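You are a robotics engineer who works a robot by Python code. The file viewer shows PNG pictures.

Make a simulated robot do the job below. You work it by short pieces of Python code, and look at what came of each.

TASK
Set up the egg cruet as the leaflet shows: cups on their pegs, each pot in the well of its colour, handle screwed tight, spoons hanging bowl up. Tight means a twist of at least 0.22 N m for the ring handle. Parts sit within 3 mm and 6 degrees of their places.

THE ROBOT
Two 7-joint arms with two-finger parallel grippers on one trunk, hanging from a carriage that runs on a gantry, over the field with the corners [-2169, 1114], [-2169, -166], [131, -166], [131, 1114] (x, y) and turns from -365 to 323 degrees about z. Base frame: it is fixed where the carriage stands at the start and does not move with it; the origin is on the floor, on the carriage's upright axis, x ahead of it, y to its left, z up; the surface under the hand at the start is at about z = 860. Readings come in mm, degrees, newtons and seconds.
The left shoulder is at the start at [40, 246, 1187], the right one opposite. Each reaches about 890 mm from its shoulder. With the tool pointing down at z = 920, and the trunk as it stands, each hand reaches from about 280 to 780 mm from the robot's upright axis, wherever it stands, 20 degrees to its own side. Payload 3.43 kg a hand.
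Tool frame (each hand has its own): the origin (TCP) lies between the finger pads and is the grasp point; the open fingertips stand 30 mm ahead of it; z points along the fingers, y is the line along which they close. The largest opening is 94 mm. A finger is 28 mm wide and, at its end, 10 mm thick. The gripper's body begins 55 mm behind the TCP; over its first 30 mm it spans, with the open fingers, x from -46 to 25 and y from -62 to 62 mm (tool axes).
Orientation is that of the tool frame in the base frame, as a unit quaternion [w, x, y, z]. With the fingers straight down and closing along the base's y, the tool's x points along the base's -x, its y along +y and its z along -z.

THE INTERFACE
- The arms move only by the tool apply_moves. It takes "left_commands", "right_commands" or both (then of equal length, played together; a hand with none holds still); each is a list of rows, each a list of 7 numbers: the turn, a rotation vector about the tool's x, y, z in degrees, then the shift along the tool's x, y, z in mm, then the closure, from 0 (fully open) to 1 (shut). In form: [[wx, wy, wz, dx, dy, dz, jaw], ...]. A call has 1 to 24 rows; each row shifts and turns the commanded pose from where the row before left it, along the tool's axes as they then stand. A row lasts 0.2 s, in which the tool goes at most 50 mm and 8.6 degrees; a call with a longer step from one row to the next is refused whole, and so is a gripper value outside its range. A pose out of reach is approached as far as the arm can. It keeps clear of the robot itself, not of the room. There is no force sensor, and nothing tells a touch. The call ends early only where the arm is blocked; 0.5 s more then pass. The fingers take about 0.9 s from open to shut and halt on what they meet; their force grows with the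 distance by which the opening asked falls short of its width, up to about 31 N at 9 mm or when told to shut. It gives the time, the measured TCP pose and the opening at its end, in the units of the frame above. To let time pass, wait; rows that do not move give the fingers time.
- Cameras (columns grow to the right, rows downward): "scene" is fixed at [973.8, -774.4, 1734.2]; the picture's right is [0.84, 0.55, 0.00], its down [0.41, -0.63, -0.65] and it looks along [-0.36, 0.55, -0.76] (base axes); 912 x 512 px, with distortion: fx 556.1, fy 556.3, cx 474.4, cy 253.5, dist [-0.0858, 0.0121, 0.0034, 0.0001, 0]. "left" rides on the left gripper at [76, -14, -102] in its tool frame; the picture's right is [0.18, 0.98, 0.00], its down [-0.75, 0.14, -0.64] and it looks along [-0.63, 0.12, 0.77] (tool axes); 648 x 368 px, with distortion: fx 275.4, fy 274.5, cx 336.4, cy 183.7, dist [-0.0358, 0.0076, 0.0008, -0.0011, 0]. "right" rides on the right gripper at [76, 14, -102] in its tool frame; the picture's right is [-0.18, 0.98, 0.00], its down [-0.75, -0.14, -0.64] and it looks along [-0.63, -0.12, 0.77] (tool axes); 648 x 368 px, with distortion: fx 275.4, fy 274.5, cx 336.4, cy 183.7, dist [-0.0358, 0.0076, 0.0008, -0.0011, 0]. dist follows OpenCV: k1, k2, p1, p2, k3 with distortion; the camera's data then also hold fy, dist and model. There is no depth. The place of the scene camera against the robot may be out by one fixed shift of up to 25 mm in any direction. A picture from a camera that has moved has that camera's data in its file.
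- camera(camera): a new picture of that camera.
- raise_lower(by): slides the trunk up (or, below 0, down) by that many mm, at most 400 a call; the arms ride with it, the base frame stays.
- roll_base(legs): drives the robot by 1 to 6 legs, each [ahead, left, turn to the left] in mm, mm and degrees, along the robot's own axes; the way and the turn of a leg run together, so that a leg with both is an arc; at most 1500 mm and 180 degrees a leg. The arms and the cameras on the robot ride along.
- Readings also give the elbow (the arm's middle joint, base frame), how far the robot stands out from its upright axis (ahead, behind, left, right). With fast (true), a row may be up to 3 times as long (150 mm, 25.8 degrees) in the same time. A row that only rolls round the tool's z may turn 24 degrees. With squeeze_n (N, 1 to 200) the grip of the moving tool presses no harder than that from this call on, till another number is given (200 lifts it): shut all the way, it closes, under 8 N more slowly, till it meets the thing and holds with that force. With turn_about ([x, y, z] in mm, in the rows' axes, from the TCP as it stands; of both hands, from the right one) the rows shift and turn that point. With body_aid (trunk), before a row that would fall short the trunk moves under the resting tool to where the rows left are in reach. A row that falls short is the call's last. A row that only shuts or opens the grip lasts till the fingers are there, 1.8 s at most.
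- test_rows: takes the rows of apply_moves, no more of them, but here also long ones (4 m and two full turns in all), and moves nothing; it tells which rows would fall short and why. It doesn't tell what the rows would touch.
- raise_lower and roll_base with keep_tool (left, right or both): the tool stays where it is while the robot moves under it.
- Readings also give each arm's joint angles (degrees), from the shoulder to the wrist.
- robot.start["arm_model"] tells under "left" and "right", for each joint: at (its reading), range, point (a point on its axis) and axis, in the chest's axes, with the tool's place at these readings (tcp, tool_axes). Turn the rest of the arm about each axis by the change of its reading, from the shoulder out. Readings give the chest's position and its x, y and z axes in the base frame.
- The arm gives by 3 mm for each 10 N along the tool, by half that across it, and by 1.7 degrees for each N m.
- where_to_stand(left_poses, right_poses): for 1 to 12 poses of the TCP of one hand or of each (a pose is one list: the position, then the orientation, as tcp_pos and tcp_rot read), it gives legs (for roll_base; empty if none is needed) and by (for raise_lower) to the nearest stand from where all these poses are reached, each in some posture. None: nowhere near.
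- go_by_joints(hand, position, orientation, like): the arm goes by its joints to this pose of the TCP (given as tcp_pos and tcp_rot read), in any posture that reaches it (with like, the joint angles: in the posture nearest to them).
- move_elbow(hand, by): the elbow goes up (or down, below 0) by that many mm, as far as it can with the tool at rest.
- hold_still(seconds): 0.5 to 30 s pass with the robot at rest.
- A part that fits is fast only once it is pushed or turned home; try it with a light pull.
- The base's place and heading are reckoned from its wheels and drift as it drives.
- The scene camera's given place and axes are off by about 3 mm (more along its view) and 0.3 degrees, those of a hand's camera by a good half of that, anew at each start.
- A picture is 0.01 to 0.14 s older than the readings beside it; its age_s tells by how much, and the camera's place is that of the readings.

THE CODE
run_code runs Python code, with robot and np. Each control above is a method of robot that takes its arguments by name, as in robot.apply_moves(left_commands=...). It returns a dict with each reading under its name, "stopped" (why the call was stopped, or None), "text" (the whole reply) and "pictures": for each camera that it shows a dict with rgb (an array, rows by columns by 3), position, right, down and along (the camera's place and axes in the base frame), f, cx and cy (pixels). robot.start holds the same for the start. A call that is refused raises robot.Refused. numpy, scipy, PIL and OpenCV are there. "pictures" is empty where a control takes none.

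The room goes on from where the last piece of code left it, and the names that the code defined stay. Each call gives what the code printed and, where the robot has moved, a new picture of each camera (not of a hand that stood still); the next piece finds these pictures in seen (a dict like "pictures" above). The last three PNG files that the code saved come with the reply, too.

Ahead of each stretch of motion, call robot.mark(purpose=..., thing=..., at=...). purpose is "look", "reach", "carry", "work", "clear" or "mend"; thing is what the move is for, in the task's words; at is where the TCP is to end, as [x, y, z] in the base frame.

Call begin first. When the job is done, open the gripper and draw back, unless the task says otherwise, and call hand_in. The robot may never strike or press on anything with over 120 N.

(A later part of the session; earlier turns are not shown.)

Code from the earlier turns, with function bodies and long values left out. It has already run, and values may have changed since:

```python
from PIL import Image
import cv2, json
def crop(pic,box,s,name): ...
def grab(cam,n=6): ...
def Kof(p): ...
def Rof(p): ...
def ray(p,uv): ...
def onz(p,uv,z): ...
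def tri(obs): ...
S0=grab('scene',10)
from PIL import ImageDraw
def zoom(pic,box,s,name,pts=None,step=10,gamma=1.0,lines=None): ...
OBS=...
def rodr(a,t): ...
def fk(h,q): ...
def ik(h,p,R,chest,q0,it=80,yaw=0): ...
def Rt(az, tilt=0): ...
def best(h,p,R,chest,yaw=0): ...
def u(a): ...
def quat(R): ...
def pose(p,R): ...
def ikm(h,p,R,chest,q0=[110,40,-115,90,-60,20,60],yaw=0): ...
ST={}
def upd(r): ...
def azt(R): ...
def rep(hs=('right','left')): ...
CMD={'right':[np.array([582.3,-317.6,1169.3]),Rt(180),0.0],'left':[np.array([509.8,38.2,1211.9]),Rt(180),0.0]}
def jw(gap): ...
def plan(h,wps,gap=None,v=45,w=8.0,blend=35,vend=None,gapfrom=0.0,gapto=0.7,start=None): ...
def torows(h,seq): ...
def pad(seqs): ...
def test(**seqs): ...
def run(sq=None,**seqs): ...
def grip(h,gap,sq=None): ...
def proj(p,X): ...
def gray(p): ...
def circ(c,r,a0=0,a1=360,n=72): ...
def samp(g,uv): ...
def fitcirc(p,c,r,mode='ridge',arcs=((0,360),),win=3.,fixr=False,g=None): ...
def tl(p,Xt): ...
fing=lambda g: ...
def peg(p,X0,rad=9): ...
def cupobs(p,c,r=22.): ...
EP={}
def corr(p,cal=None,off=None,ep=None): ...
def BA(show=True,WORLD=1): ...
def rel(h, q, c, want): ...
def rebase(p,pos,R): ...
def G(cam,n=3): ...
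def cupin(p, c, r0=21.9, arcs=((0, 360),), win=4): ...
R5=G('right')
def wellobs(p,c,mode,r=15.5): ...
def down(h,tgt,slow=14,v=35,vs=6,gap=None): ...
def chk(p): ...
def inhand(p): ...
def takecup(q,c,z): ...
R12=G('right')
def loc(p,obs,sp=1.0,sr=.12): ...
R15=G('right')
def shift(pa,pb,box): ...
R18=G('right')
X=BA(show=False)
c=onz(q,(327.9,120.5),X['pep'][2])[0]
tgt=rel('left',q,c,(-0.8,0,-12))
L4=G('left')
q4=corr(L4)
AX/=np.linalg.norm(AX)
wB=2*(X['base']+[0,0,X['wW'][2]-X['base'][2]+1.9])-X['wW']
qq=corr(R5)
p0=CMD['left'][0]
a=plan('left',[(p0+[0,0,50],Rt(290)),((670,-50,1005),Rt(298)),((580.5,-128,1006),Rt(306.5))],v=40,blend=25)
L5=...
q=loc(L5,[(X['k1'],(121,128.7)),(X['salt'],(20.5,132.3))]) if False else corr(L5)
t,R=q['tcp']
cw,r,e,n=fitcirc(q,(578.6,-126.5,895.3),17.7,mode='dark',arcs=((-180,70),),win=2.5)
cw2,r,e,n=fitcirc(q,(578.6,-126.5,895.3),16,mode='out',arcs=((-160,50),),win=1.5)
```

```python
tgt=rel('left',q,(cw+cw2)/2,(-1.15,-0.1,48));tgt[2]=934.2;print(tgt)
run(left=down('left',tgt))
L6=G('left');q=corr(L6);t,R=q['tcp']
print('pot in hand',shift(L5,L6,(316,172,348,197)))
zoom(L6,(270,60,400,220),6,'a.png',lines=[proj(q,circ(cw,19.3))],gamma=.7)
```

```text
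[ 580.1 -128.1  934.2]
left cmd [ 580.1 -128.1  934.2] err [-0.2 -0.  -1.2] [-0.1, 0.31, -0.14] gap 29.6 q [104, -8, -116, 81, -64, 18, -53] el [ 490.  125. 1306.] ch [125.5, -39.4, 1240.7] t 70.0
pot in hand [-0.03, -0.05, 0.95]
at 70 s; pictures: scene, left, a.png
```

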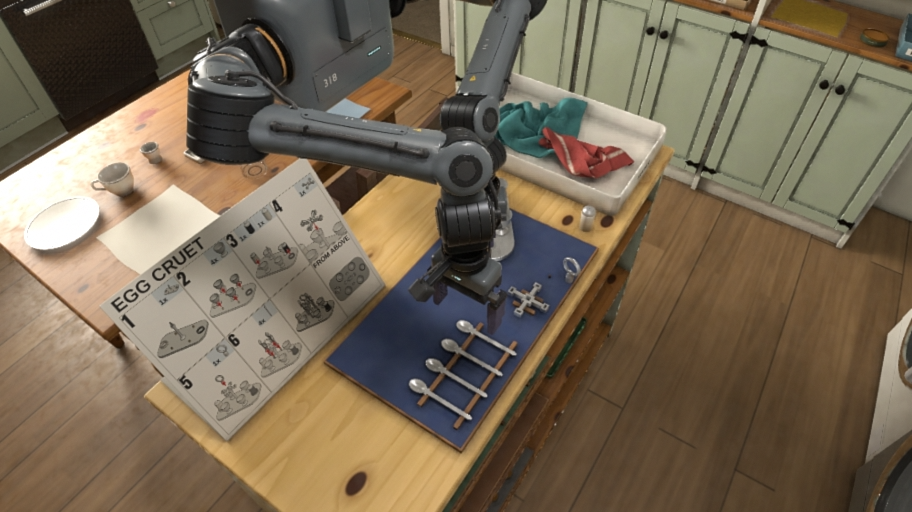

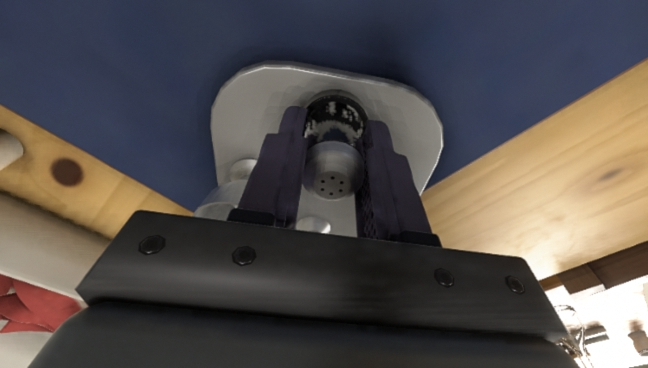

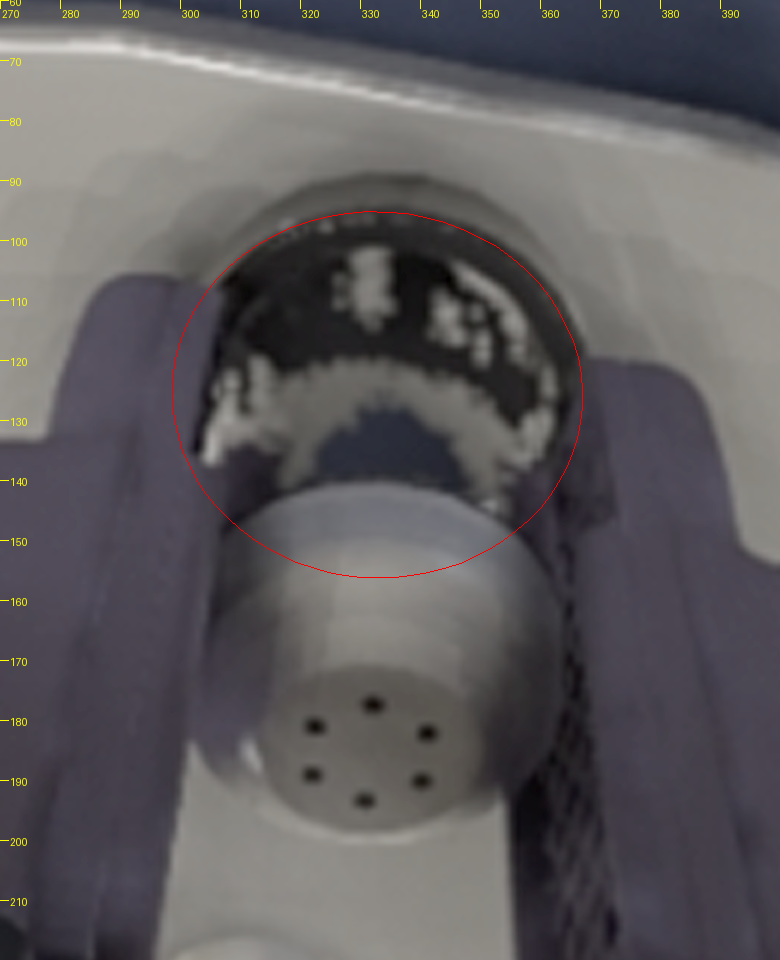

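```python
robot.mark(purpose='clear',thing='black pot',at=[580,-128,1000])
grip('left',44)
OBS['salt']+=[(L5,(17.7,131.5))];OBS['k1']+=[(L5,(120.2,128.4))]
OBS['wB']=[(L5,tuple(proj(corr(L5),(cw+cw2)/2)[0])),(R5,(550.2,149.4)),(S0,(479.6,246))]
qq=corr(R5);OBS['wB'][1]=(R5,tuple(proj(qq,(578.5,-126.6,895.5))[0]))
X=BA(show=False);print(X['salt'],X['wB'],L5['off'])
robot.mark(purpose='reach',thing='white pot',at=[726.5,72,911])
p0=CMD['left'][0];s=X['salt']-np.r_[EP[101][:2],0]
a=plan('left',[(p0+[0,0,65],Rt(306.5)),((700,30,1005),Rt(306.5)),((s[0],s[1],970),Rt(306.5))],gap=48,blend=22);r=test(left=a)
if 'every row' in r['text']:
    run(left=a);L7=G('left');q=corr(L7)
    zoom(L7,(270,50,400,180),7,'a.png',pts=proj(q,[X['salt']]),step=5)
```

```text
left cmd [ 580.1 -128.1  934.2] err [-0.2 -0.  -1.2] [-0.15, 0.21, -0.14] gap 44.2 q [104, -8, -116, 81, -64, 18, -53] el [ 490.  125. 1306.] ch [125.5, -39.4, 1240.7] t 70.8
scene [0.18, -0.15, -0.01, 14.22, -6.44, -6.09] [0.17, 0.18, 0.14, 3.62, 3.42, 2.68]
left [-0.17, -0.18, -0.28, 2.04, 0.16, 3.5] [0.12, 0.1, 0.1, 0.34, 1.16, 1.38]
right [-0.05, 0.07, 0.15, 1.99, 3.51, -0.12] [0.09, 0.08, 0.08, 0.29, 1.14, 1.32]
ep {0: array([-0.9,  1.3,  0. ]), 101: array([-1.6,  0.9,  0. ]), -1: None} finger [-0.8 -1.8  2.7] [0.6 1.9 0.5]
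[725.9  71.2 922.2] [ 578.3 -127.   896.1] [-0.   0.   0.   0.  -0.4 -0.6]
TEST 9 rows: every row is in reach
left cmd [727.5  70.3 970. ] err [-1.   0.8 -0.6] [-0.15, 0.21, -0.25] gap 48.6 q [107, 9, -127, 68, -64, 28, -83] el [ 498.  231. 1323.] ch [125.5, -39.4, 1240.7] t 73.2
at 73 s; pictures: scene, left, a.png
```

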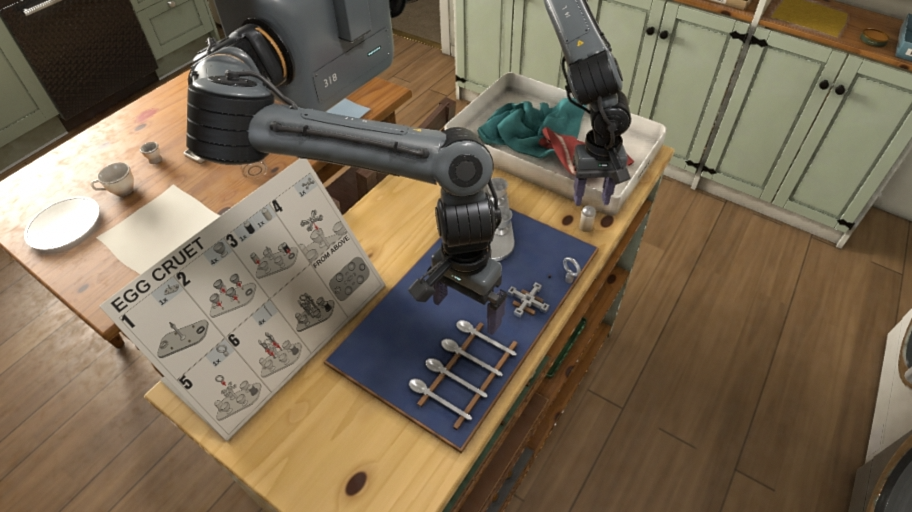

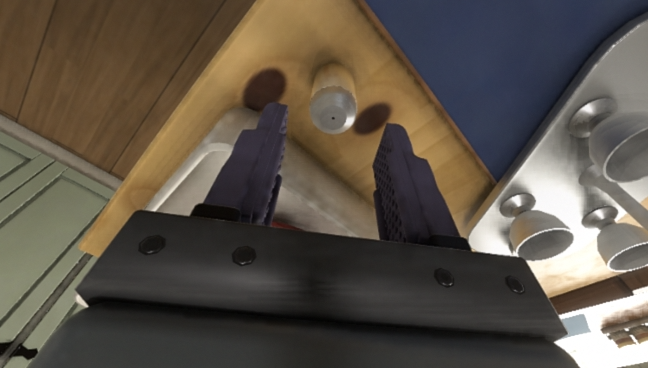

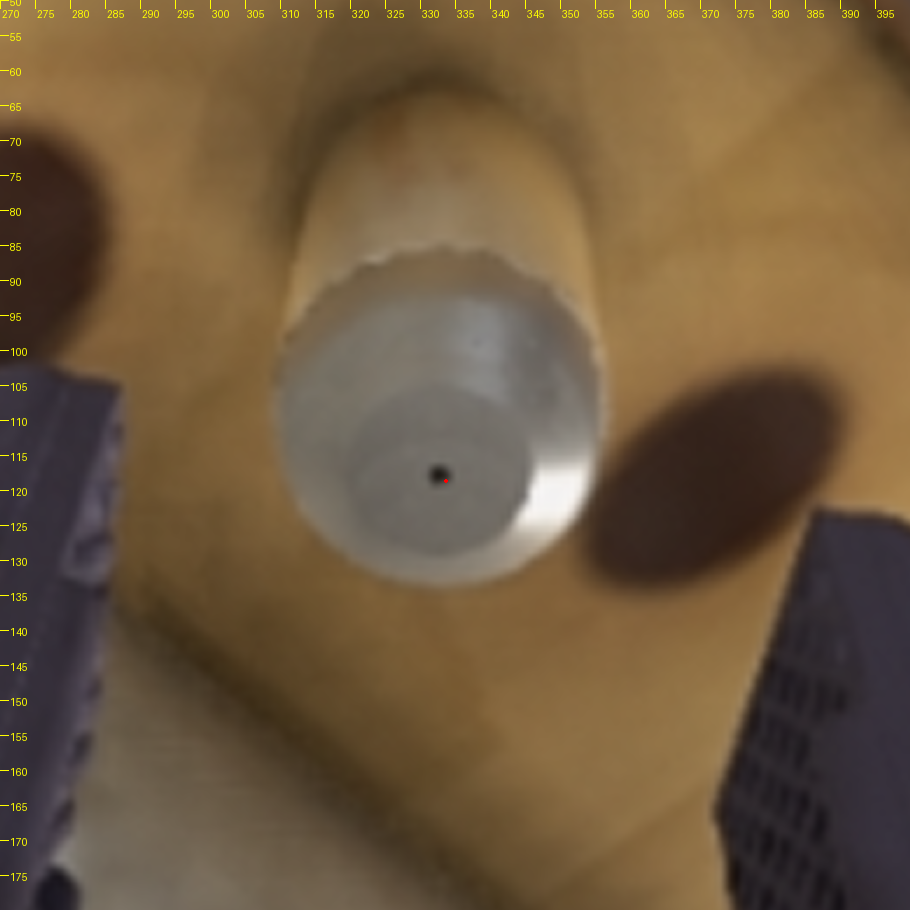

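```python
q=loc(L7,[(X['salt'],(332.8,117.7)),(X['k1'],(372.2,118.5))],sp=.7);c=onz(q,(332.8,117.7),X['salt'][2]+.3)[0]
tgt=rel('left',q,c,(-0.8,0,-12));print(tgt);tgt[2]=911.6
run(left=plan('left',[tgt+[0,0,42],tgt],gap=42,v=28,blend=8,gapto=.5),sq=7);grip('left',23)
if 28<ST['r']['left_finger_gap']<31:
    robot.mark(purpose='carry',thing='white pot into the white well',at=[460,31,931])
    p0=CMD['left'][0]
    a=plan('left',[p0+[0,0,60],(660,62,1003),(461.5,30.4,1002)],v=40,blend=25);r=test(left=a)
    if 'every row' in r['text']:
        run(left=a);L8=G('left');q=corr(L8);t,R=q['tcp']
        cw,r,e,n=fitcirc(q,X['wW'],17.8,mode='ridge',arcs=((-180,70),),win=2.5);print(cw,r,e,(cw-t)@R)
        zoom(L8,(270,30,400,220),7,'a.png',lines=[proj(q,circ(cw,r)),proj(q,circ(tl(q,(-1,0,48)),15))],step=5)
```

```text
loc off [0.09, -0.01, -0.06, -0.74, 0.25, -0.05] res [0.5, -0.1, -0.8, 0.2]
[729.   69.4 910.5]
left cmd [729.   69.4 911.6] err [0.3 0.2 0.5] [0.05, 0.1, -0.35] gap 42.7 q [101, 7, -129, 65, -60, 25, -83] el [ 504.  221. 1286.] ch [125.5, -39.4, 1240.7] t 74.3
left cmd [729.   69.4 911.6] err [ 0.6  0.3 -0.2] [0.05, 0.1, -0.25] gap 29.5 q [101, 7, -129, 65, -60, 25, -83] el [ 502.  222. 1289.] ch [125.5, -39.4, 1240.7] t 75.9
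TEST 10 rows: every row is in reach
left cmd [ 461.5   30.4 1002. ] err [ 0.6  0.7 -0.9] [0.1, -0.05, -0.25] gap 29.5 q [113, 22, -108, 129, -70, 11, -38] el [ 472.  301. 1358.] ch [125.5, -39.4, 1240.7] t 78.3
[459.4  30.8 892.4] 17.75679614225221 0.10668177267399415 [  0.2   0.8 109.6]
at 78 s; pictures: scene, left, a.png
```

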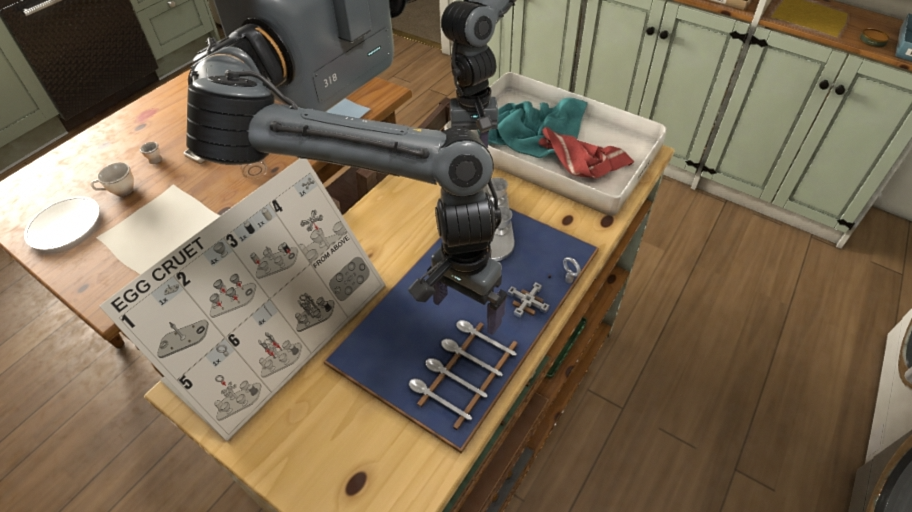

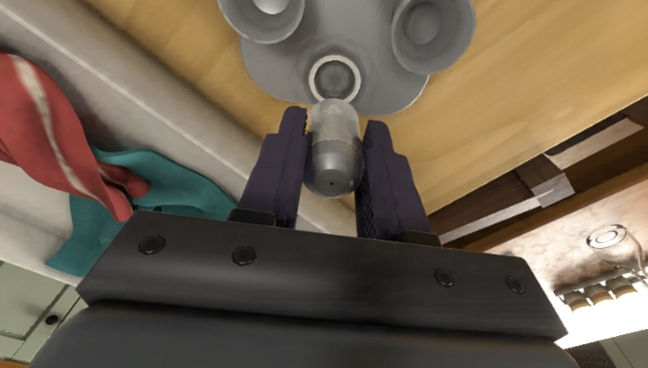

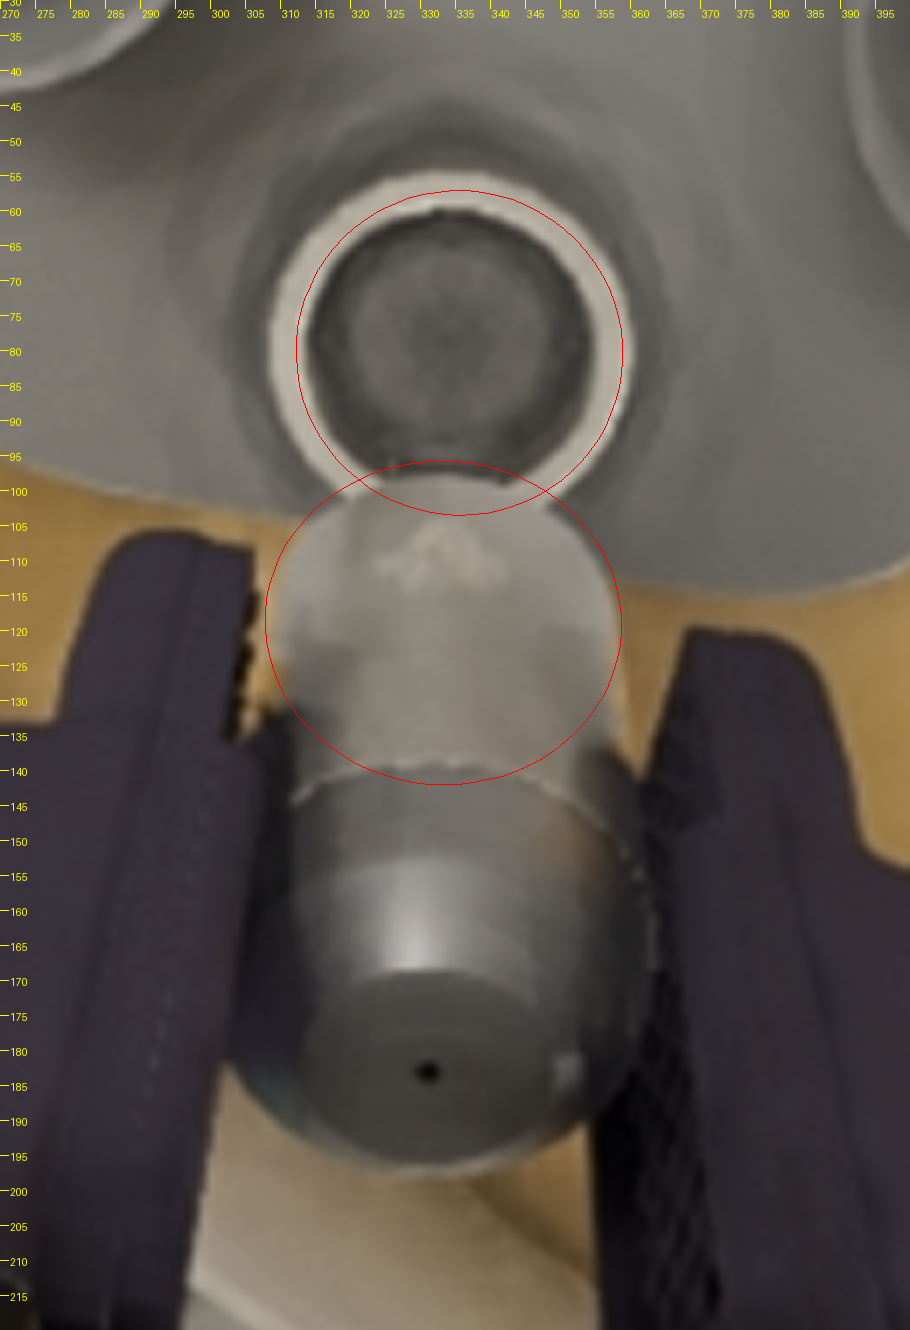

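```python
cw,r,e,n=fitcirc(q,X['wW'],19.5,mode='out',arcs=((-180,70),),win=1.5);print(cw,r,e,(cw-t)@R)
cw2,r,e,n=fitcirc(q,X['wW'],16,mode='in',arcs=((-170,60),),win=1.5);print(cw2,r,e,(cw2-t)@R)
tgt=rel('left',q,(cw+cw2)/2,(-1.0,-0.15,48));tgt[2]=931.5;print(tgt)
run(left=down('left',tgt))
L9=G('left');q=corr(L9);t,R=q['tcp']
print('pot in hand',shift(L8,L9,(320,174,342,193)))
zoom(L9,(270,60,400,220),6,'a.png',lines=[proj(q,circ(cw,19.3))],gamma=.7)
```

```text
[460.1  31.5 892.4] 19.63889568968026 0.06637302207378681 [  0.1  -0.3 109.6]
[460.2  31.4 892.4] 15.80027633638246 0.05839885344999196 [  0.2  -0.3 109.6]
[462.3  29.6 931.5]
left cmd [462.3  29.6 931.5] err [1.2 0.4 1.7] [-0.2, 0.1, -0.25] gap 29.5 q [105, 19, -114, 125, -66, 1, -40] el [ 486.  293. 1314.] ch [125.6, -39.5, 1241.0] t 80.1
pot in hand [-0.01, 0.07, 0.68]
at 80 s; pictures: scene, left, a.png
```

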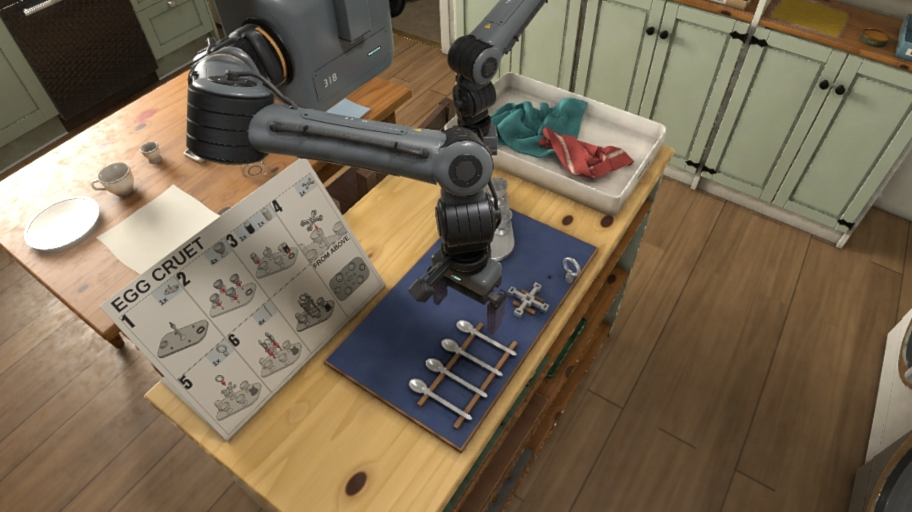

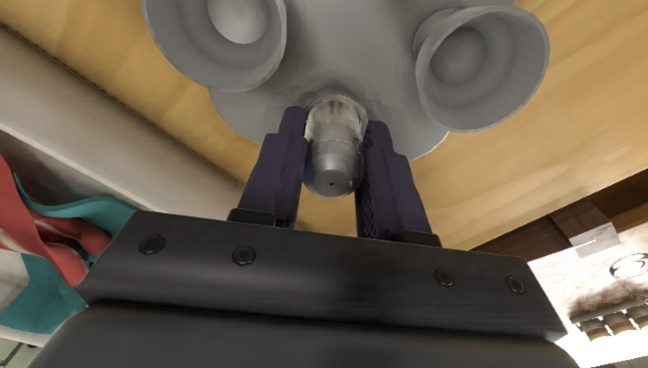

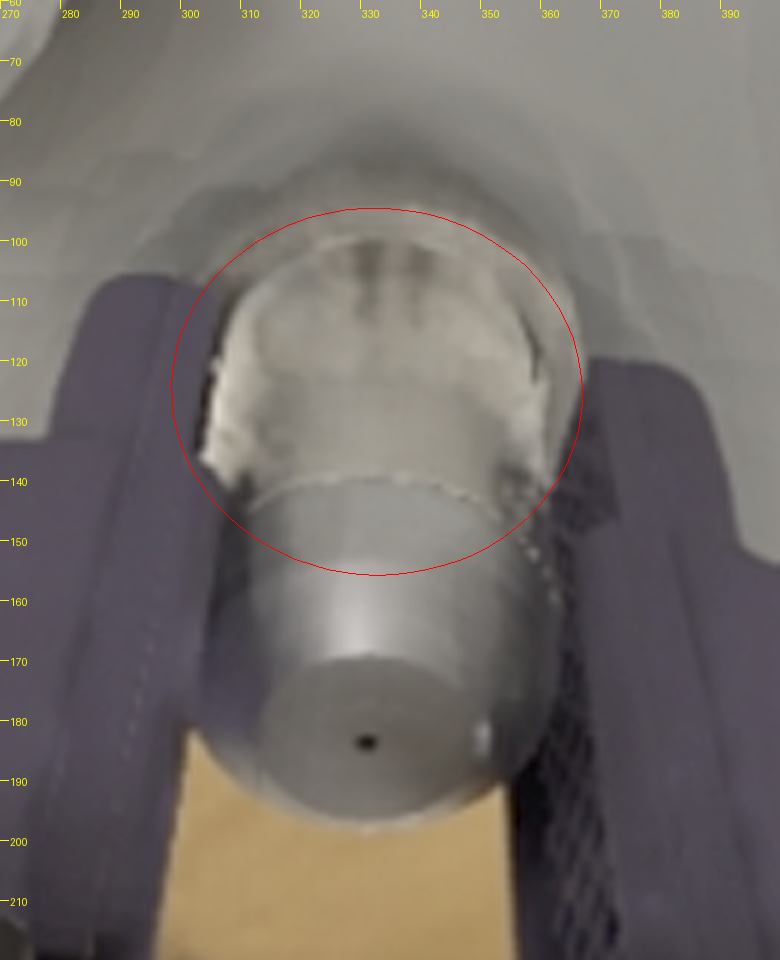

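```python
robot.mark(purpose='clear',thing='white pot',at=[462,30,1000])
grip('left',44)
def tray(xp,yp,z): return np.r_[X['base'][:2],0]+xp*u(36.5)+yp*u(126.5)+[0,0,z]
RB=rodr(u(126.5),np.radians(17))@Rt(306.5);print(RB[:,2])
robot.mark(purpose='reach',thing='spoon carrier (right hand); left hand goes beside the tray',at=[724,-185,907])
p0=CMD['left'][0]
b=plan('left',[(p0+[0,0,75],Rt(306.5)),(tray(165,110,1040),RB)],gap=0,blend=22,gapfrom=.4,gapto=1)
a=plan('right',[((724.2,-195,985),Rt(270)),((724.2,-185.6,950),Rt(270))],blend=25,v=32)
r=test(right=a,left=b)
if 'every row' in r['text']:
    run(right=a,left=b);R20=G('right');q=corr(R20)
    zoom(R20,(220,50,450,200),6,'a.png',pts=proj(q,[X[n] for n in ('car','cW','cE','cS','cN')]),step=5)
    S5=G('scene',6);zoom(S5,(420,150,540,280),9,'b.png')
```

```text
left cmd [462.3  29.6 931.5] err [ 1.4  1.3 -0.6] [-0.2, 0.1, -0.25] gap 43.5 q [105, 19, -115, 125, -66, 1, -41] el [ 492.  291. 1312.] ch [125.6, -39.4, 1240.8] t 80.9
[-0.2 -0.2 -1. ]
TEST 8 rows: every row is in reach
right cmd [ 724.2 -185.6  950. ] err [ 0.6 -0.5 -1.9] [0.0, 0.0, -0.16] gap 94.1 q [103, 14, -121, 69, -68, 21, 55] el [ 497. -346. 1300.] ch [125.5, -39.4, 1241.0] t 84.2
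left cmd [ 587.1  138.2 1040. ] err [2.2 0.2 0. ] [-0.14, -0.01, -0.08] gap 29.0 q [115, 36, -116, 100, -73, 35, -80] el [ 437.  382. 1353.] ch [125.5, -39.4, 1241.0] t 84.2
at 86 s; pictures: scene, right, left, a.png, b.png
```

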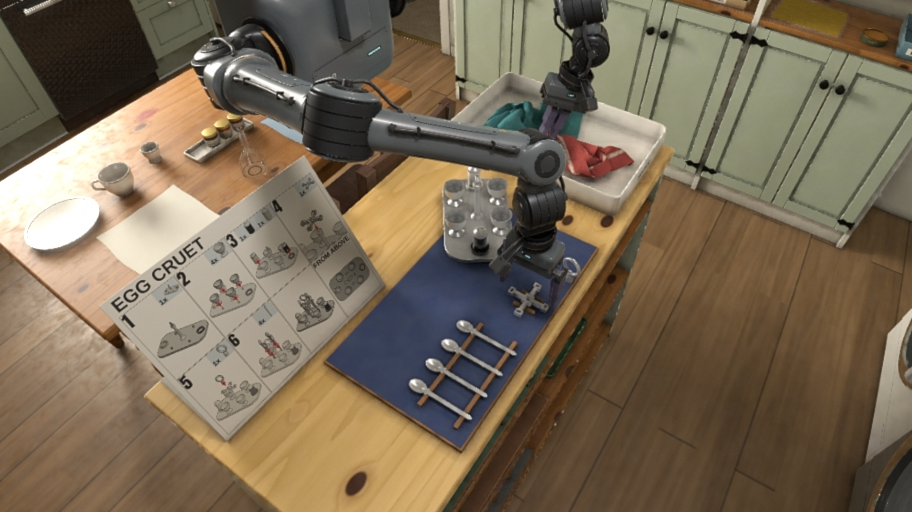

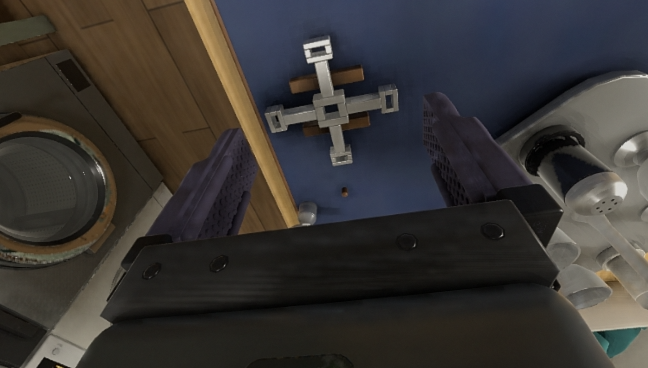

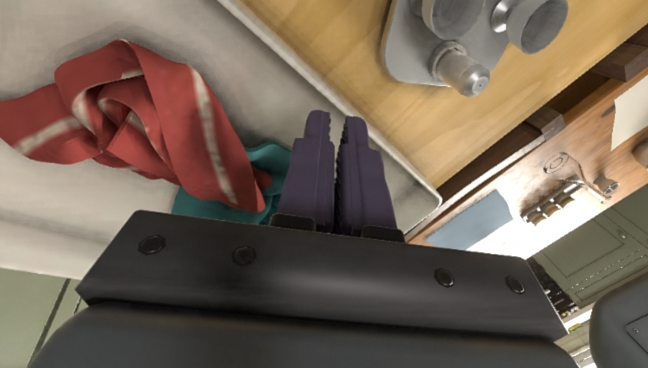

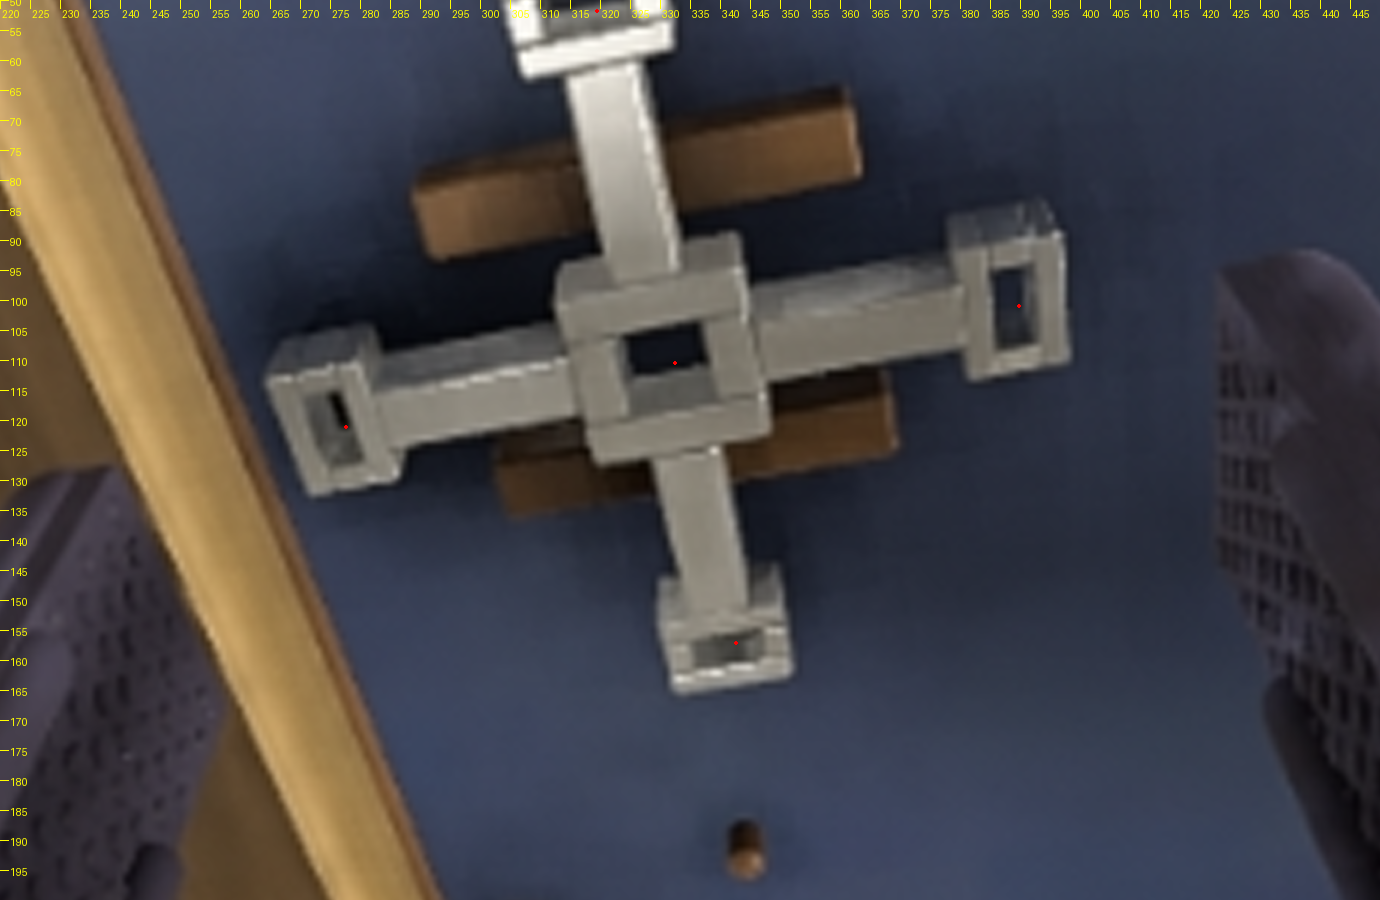

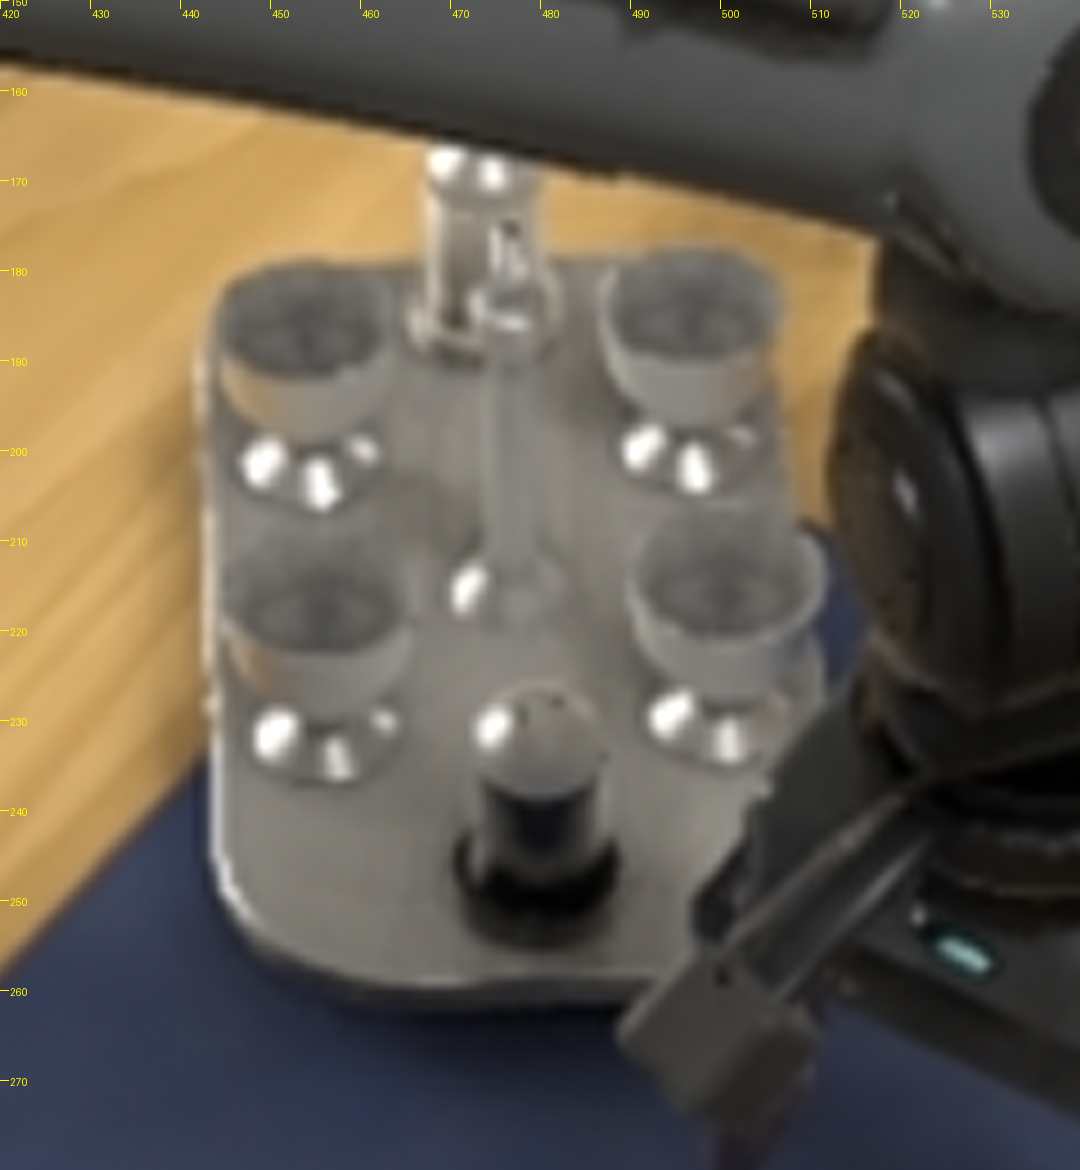

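```python
def rect(q,c,ex,ey,half,s,name,gamma=1.,lines=(),step=5):
    hx,hy=half if np.ndim(half) else (half,half);ex=np.array(ex,float);ey=np.array(ey,float)
    aa,bb=np.meshgrid(np.arange(int(2*hx*s))/s-hx,hy-np.arange(int(2*hy*s))/s)
    uv=proj(q,np.array(c,float)+aa.reshape(-1,1)*ex+bb.reshape(-1,1)*ey).reshape(aa.shape+(2,)).astype(np.float32)
    im=cv2.remap(q['rgb'],uv[...,0],uv[...,1],cv2.INTER_CUBIC);raw=im
    if name:
        im=Image.fromarray((255*(im/255.)**gamma).astype(np.uint8));d=ImageDraw.Draw(im)
        for k in range(-int(hx//step)*step,int(hx)+1,step): d.line([((k+hx)*s,0),((k+hx)*s,8)],fill=(255,255,0));d.text(((k+hx)*s+2,8),str(k),fill=(255,255,0))
        for k in range(-int(hy//step)*step,int(hy)+1,step): d.line([(0,(hy-k)*s),(8,(hy-k)*s)],fill=(255,255,0));d.text((10,(hy-k)*s-4),str(k),fill=(255,255,0))
        for L in lines: d.line([((a+hx)*s,(hy-b)*s) for a,b in L],fill=(255,0,0))
        im.save(name)
    return raw
def box(cx,cy,hx,hy): return [(cx-hx,cy-hy),(cx+hx,cy-hy),(cx+hx,cy+hy),(cx-hx,cy+hy),(cx-hx,cy-hy)]
q=loc(R20,[(X['car'],(330.8,110.8)),(X['cW'],(388.8,100.8)),(X['cE'],(275.4,121.3)),(X['cN'],(341,157.7)),(X['corn'],(344.2,191.6))],sp=.8)
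CL=[box(0,0,4.5,4.5),box(0,0,9.5,9.5)]+[box(s*36,0,5.5,7.5) for s in(1,-1)]+[box(0,s*36,7.5,5.5) for s in(1,-1)]+[box(s*36,0,2.2,4.5) for s in(1,-1)]+[box(0,s*36,4.5,2.2) for s in(1,-1)]
rect(q,X['car'],(1,0,0),(0,1,0),48,13,'a.png',lines=CL)
ez=np.cross(X['pB']-X['pC'],X['pA']-X['pD']);ez/=np.linalg.norm(ez);print('normal',ez*100,(X['tip']-X['base'])/1.145)
for nm,p,uvs in (('sqtop',[R12,R18],None),): pass
print('collar/square'); 
print(tri([(corr(R12),(556.3,111)),(corr(R18),(110.5,164.7))]) )
for p in (R12,R18,R15):
    qq=corr(p)
    for z in (977,978,979):
        c0=X['tip']-(X['tip'][2]-z)*ez/ez[2]
        if p is R12: print(z,proj(qq,[c0+a*4*u(36.5)+b*4*u(126.5) for a,b in ((-1,-1),(-1,1),(1,-1))]).tolist())
qq=corr(R18);rect(qq,X['tip'],u(126.5+35),(0,0,1),(20,40),14,'b.png')
```

```text
loc off [-0.01, 0.02, -0.02, -0.89, 0.7, -1.27] res [0.0, -0.1, -0.2, 0.3, 0.2, 0.0, 0.2, -0.2, -0.2, -0.1]
normal [ -1.5   1.  100. ] [ -0.9   1.1 100. ]
collar/square
(array([515. , -55.5, 993.3]), [array([-8.6, -6. ]), array([-2.4,  8.1])])
977 [[500.76516083431795, 93.03943986588251], [533.1471494645411, 92.3320741981006], [490.5248316208516, 122.64242857574237]]
978 [[502.76163705676146, 94.62670354116081], [535.5081309277816, 93.91139510671547], [492.2653509538942, 124.4420328666308]]
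979 [[504.80439106955896, 96.25194912225747], [537.9235157232573, 95.52831199501534], [494.04311327230414, 126.28137013010962]]
at 86 s; pictures: a.png, b.png
```

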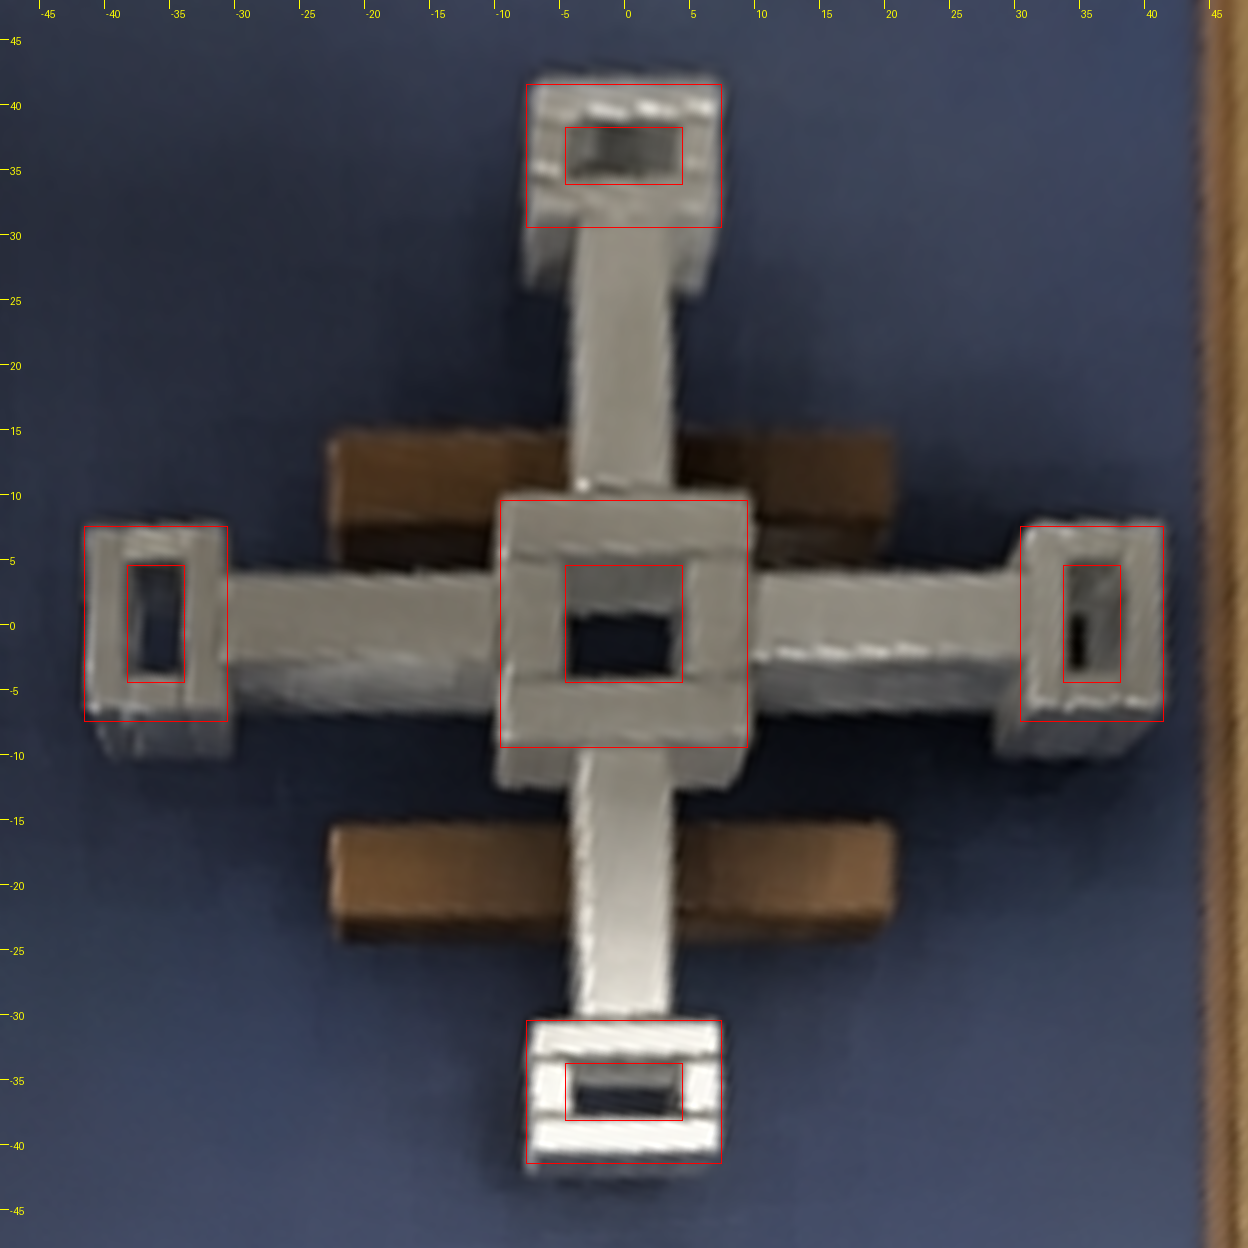

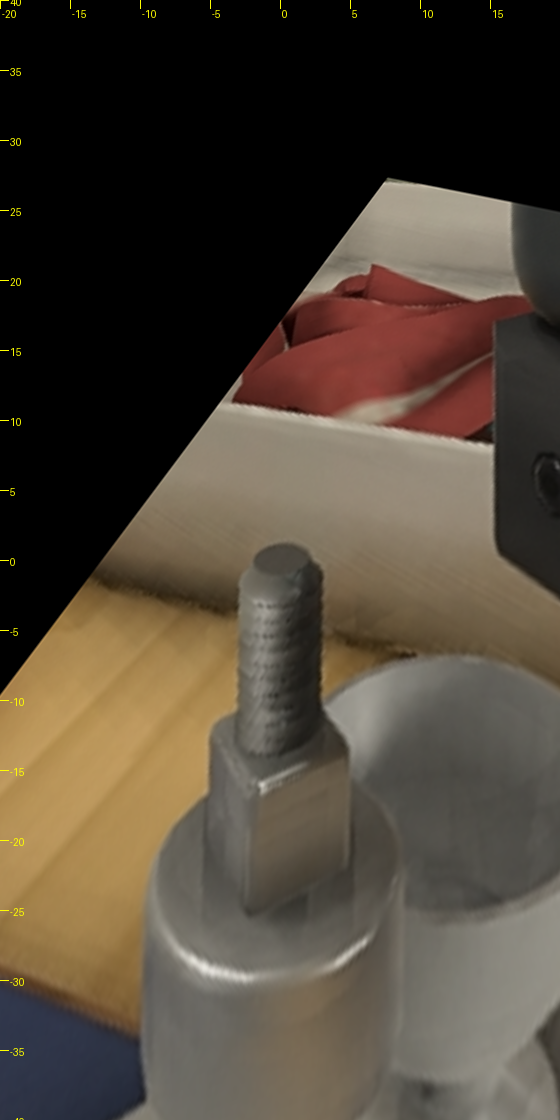

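```python
robot.mark(purpose='reach',thing='spoon carrier',at=[724,-185,908])
c=X['car']+[-.15,.3,0]
tgt=rel('right',q,c,(-0.8,0,15));print(tgt)
run(right=plan('right',[tgt+[0,0,28],tgt],v=24,blend=6),sq=7);grip('right',76)
R21=G('right');q=corr(R21);t,R=q['tcp']
rect(q,t+R@[-.8,0,15],-R[:,1],-R[:,0],48,11,'a.png',lines=CL)
```

```text
[ 725.  -186.6  908.5]
right cmd [ 725.  -186.6  908.5] err [ 1.  -1.3 -0.1] [0.0, 0.0, -0.16] gap 94.1 q [99, 13, -124, 67, -64, 20, 55] el [ 497. -338. 1276.] ch [126.2, -40.3, 1240.9] t 86.9
right cmd [ 725.  -186.6  908.5] err [ 1.  -1.4 -0.2] [0.0, 0.0, -0.16] gap 82.3 q [99, 13, -124, 67, -64, 20, 55] el [ 497. -338. 1276.] ch [126.2, -40.3, 1240.9] t 88.2
at 88 s; pictures: scene, right, left, a.png
```

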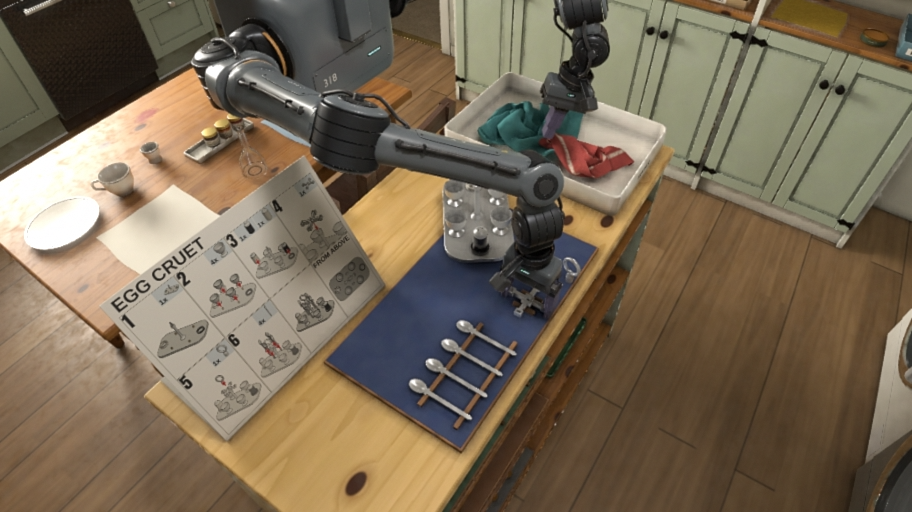

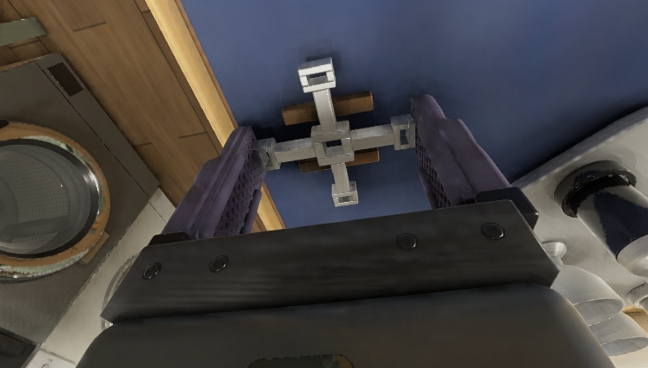

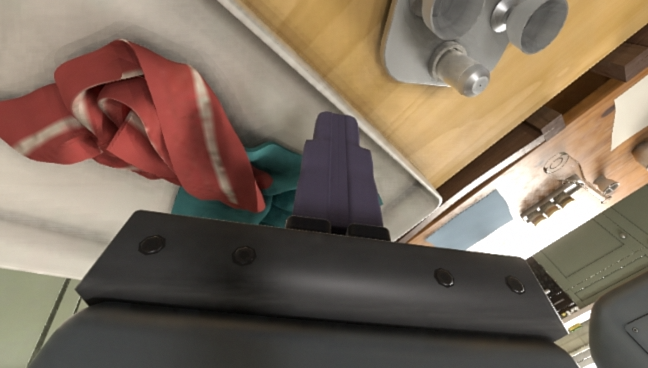

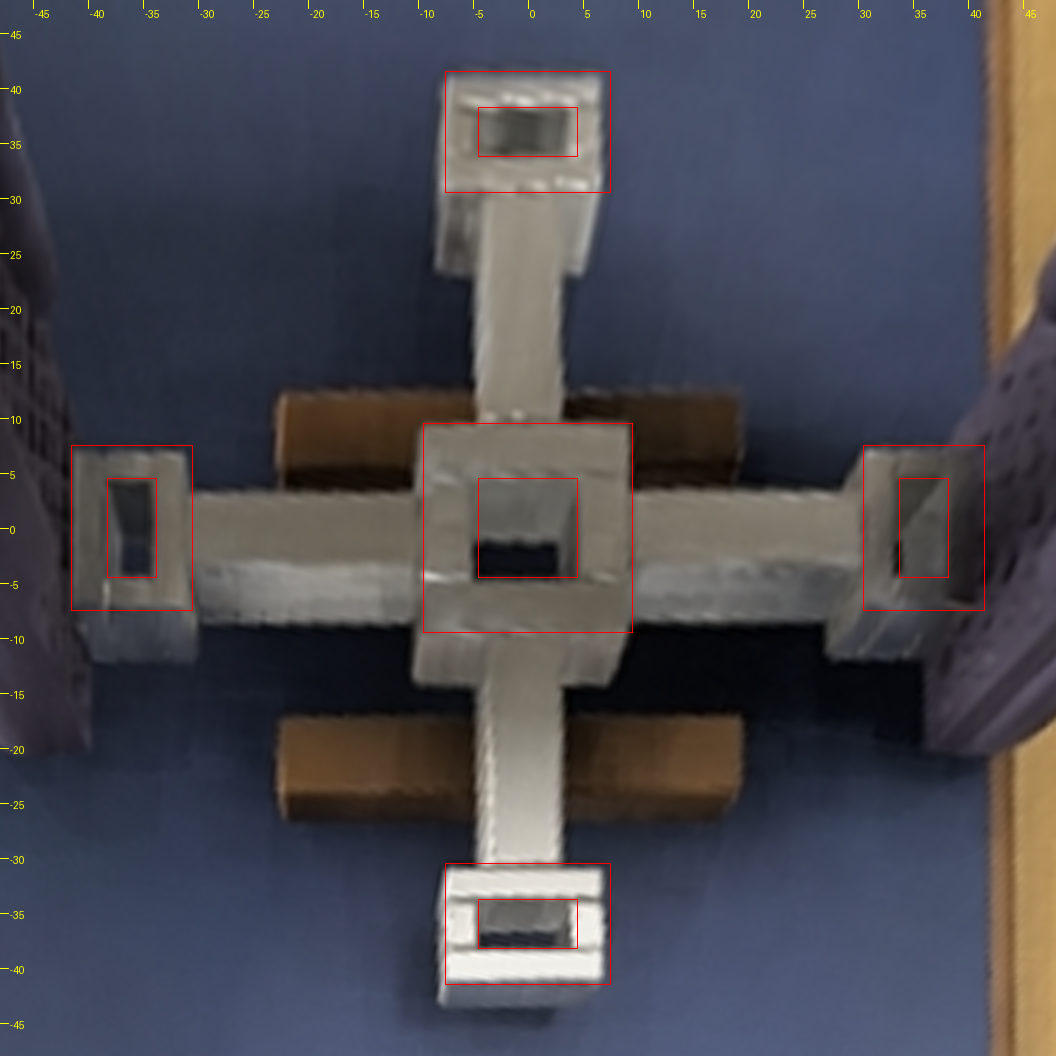

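```python
EZ=np.array([-0.0115,0.0125,1.]);EZ/=np.linalg.norm(EZ)
TILT=rodr(np.cross([0,0,1],EZ)/np.linalg.norm(np.cross([0,0,1],EZ)),np.arccos(EZ[2]))
def Rtt(az,tilt=0): return TILT@Rt(az,tilt)
robot.mark(purpose='carry',thing='spoon carrier onto the column',at=[519,-47,1003])
p0=CMD['right'][0];hv=X['tip']+EZ*40+15*u(36.5)
a=plan('right',[(p0+[0,0,50],Rt(270)),((660,-140,1035),Rt(285)),(hv,Rtt(306.5))],v=40,blend=25);r=test(right=a)
if 'every row' in r['text']:
    run(right=a);R22=G('right');q=corr(R22);t,R=q['tcp']
    rect(q,t+R@[-.65,.5,15],-R[:,1],-R[:,0],48,11,'a.png',lines=CL)
    zoom(R22,(310,40,410,150),11,'b.png',pts=proj(q,[X['tip'],X['base']]),step=5)
```

```text
TEST 10 rows: every row is in reach
right cmd [ 530.5  -37.7 1039.7] err [ 1.  -1.3 -1.7] [-0.11, -0.21, -0.24] gap 82.2 q [116, 9, -108, 107, -70, 20, 62] el [ 478. -307. 1386.] ch [126.1, -40.4, 1241.1] t 90.6
at 91 s; pictures: scene, right, a.png, b.png
```

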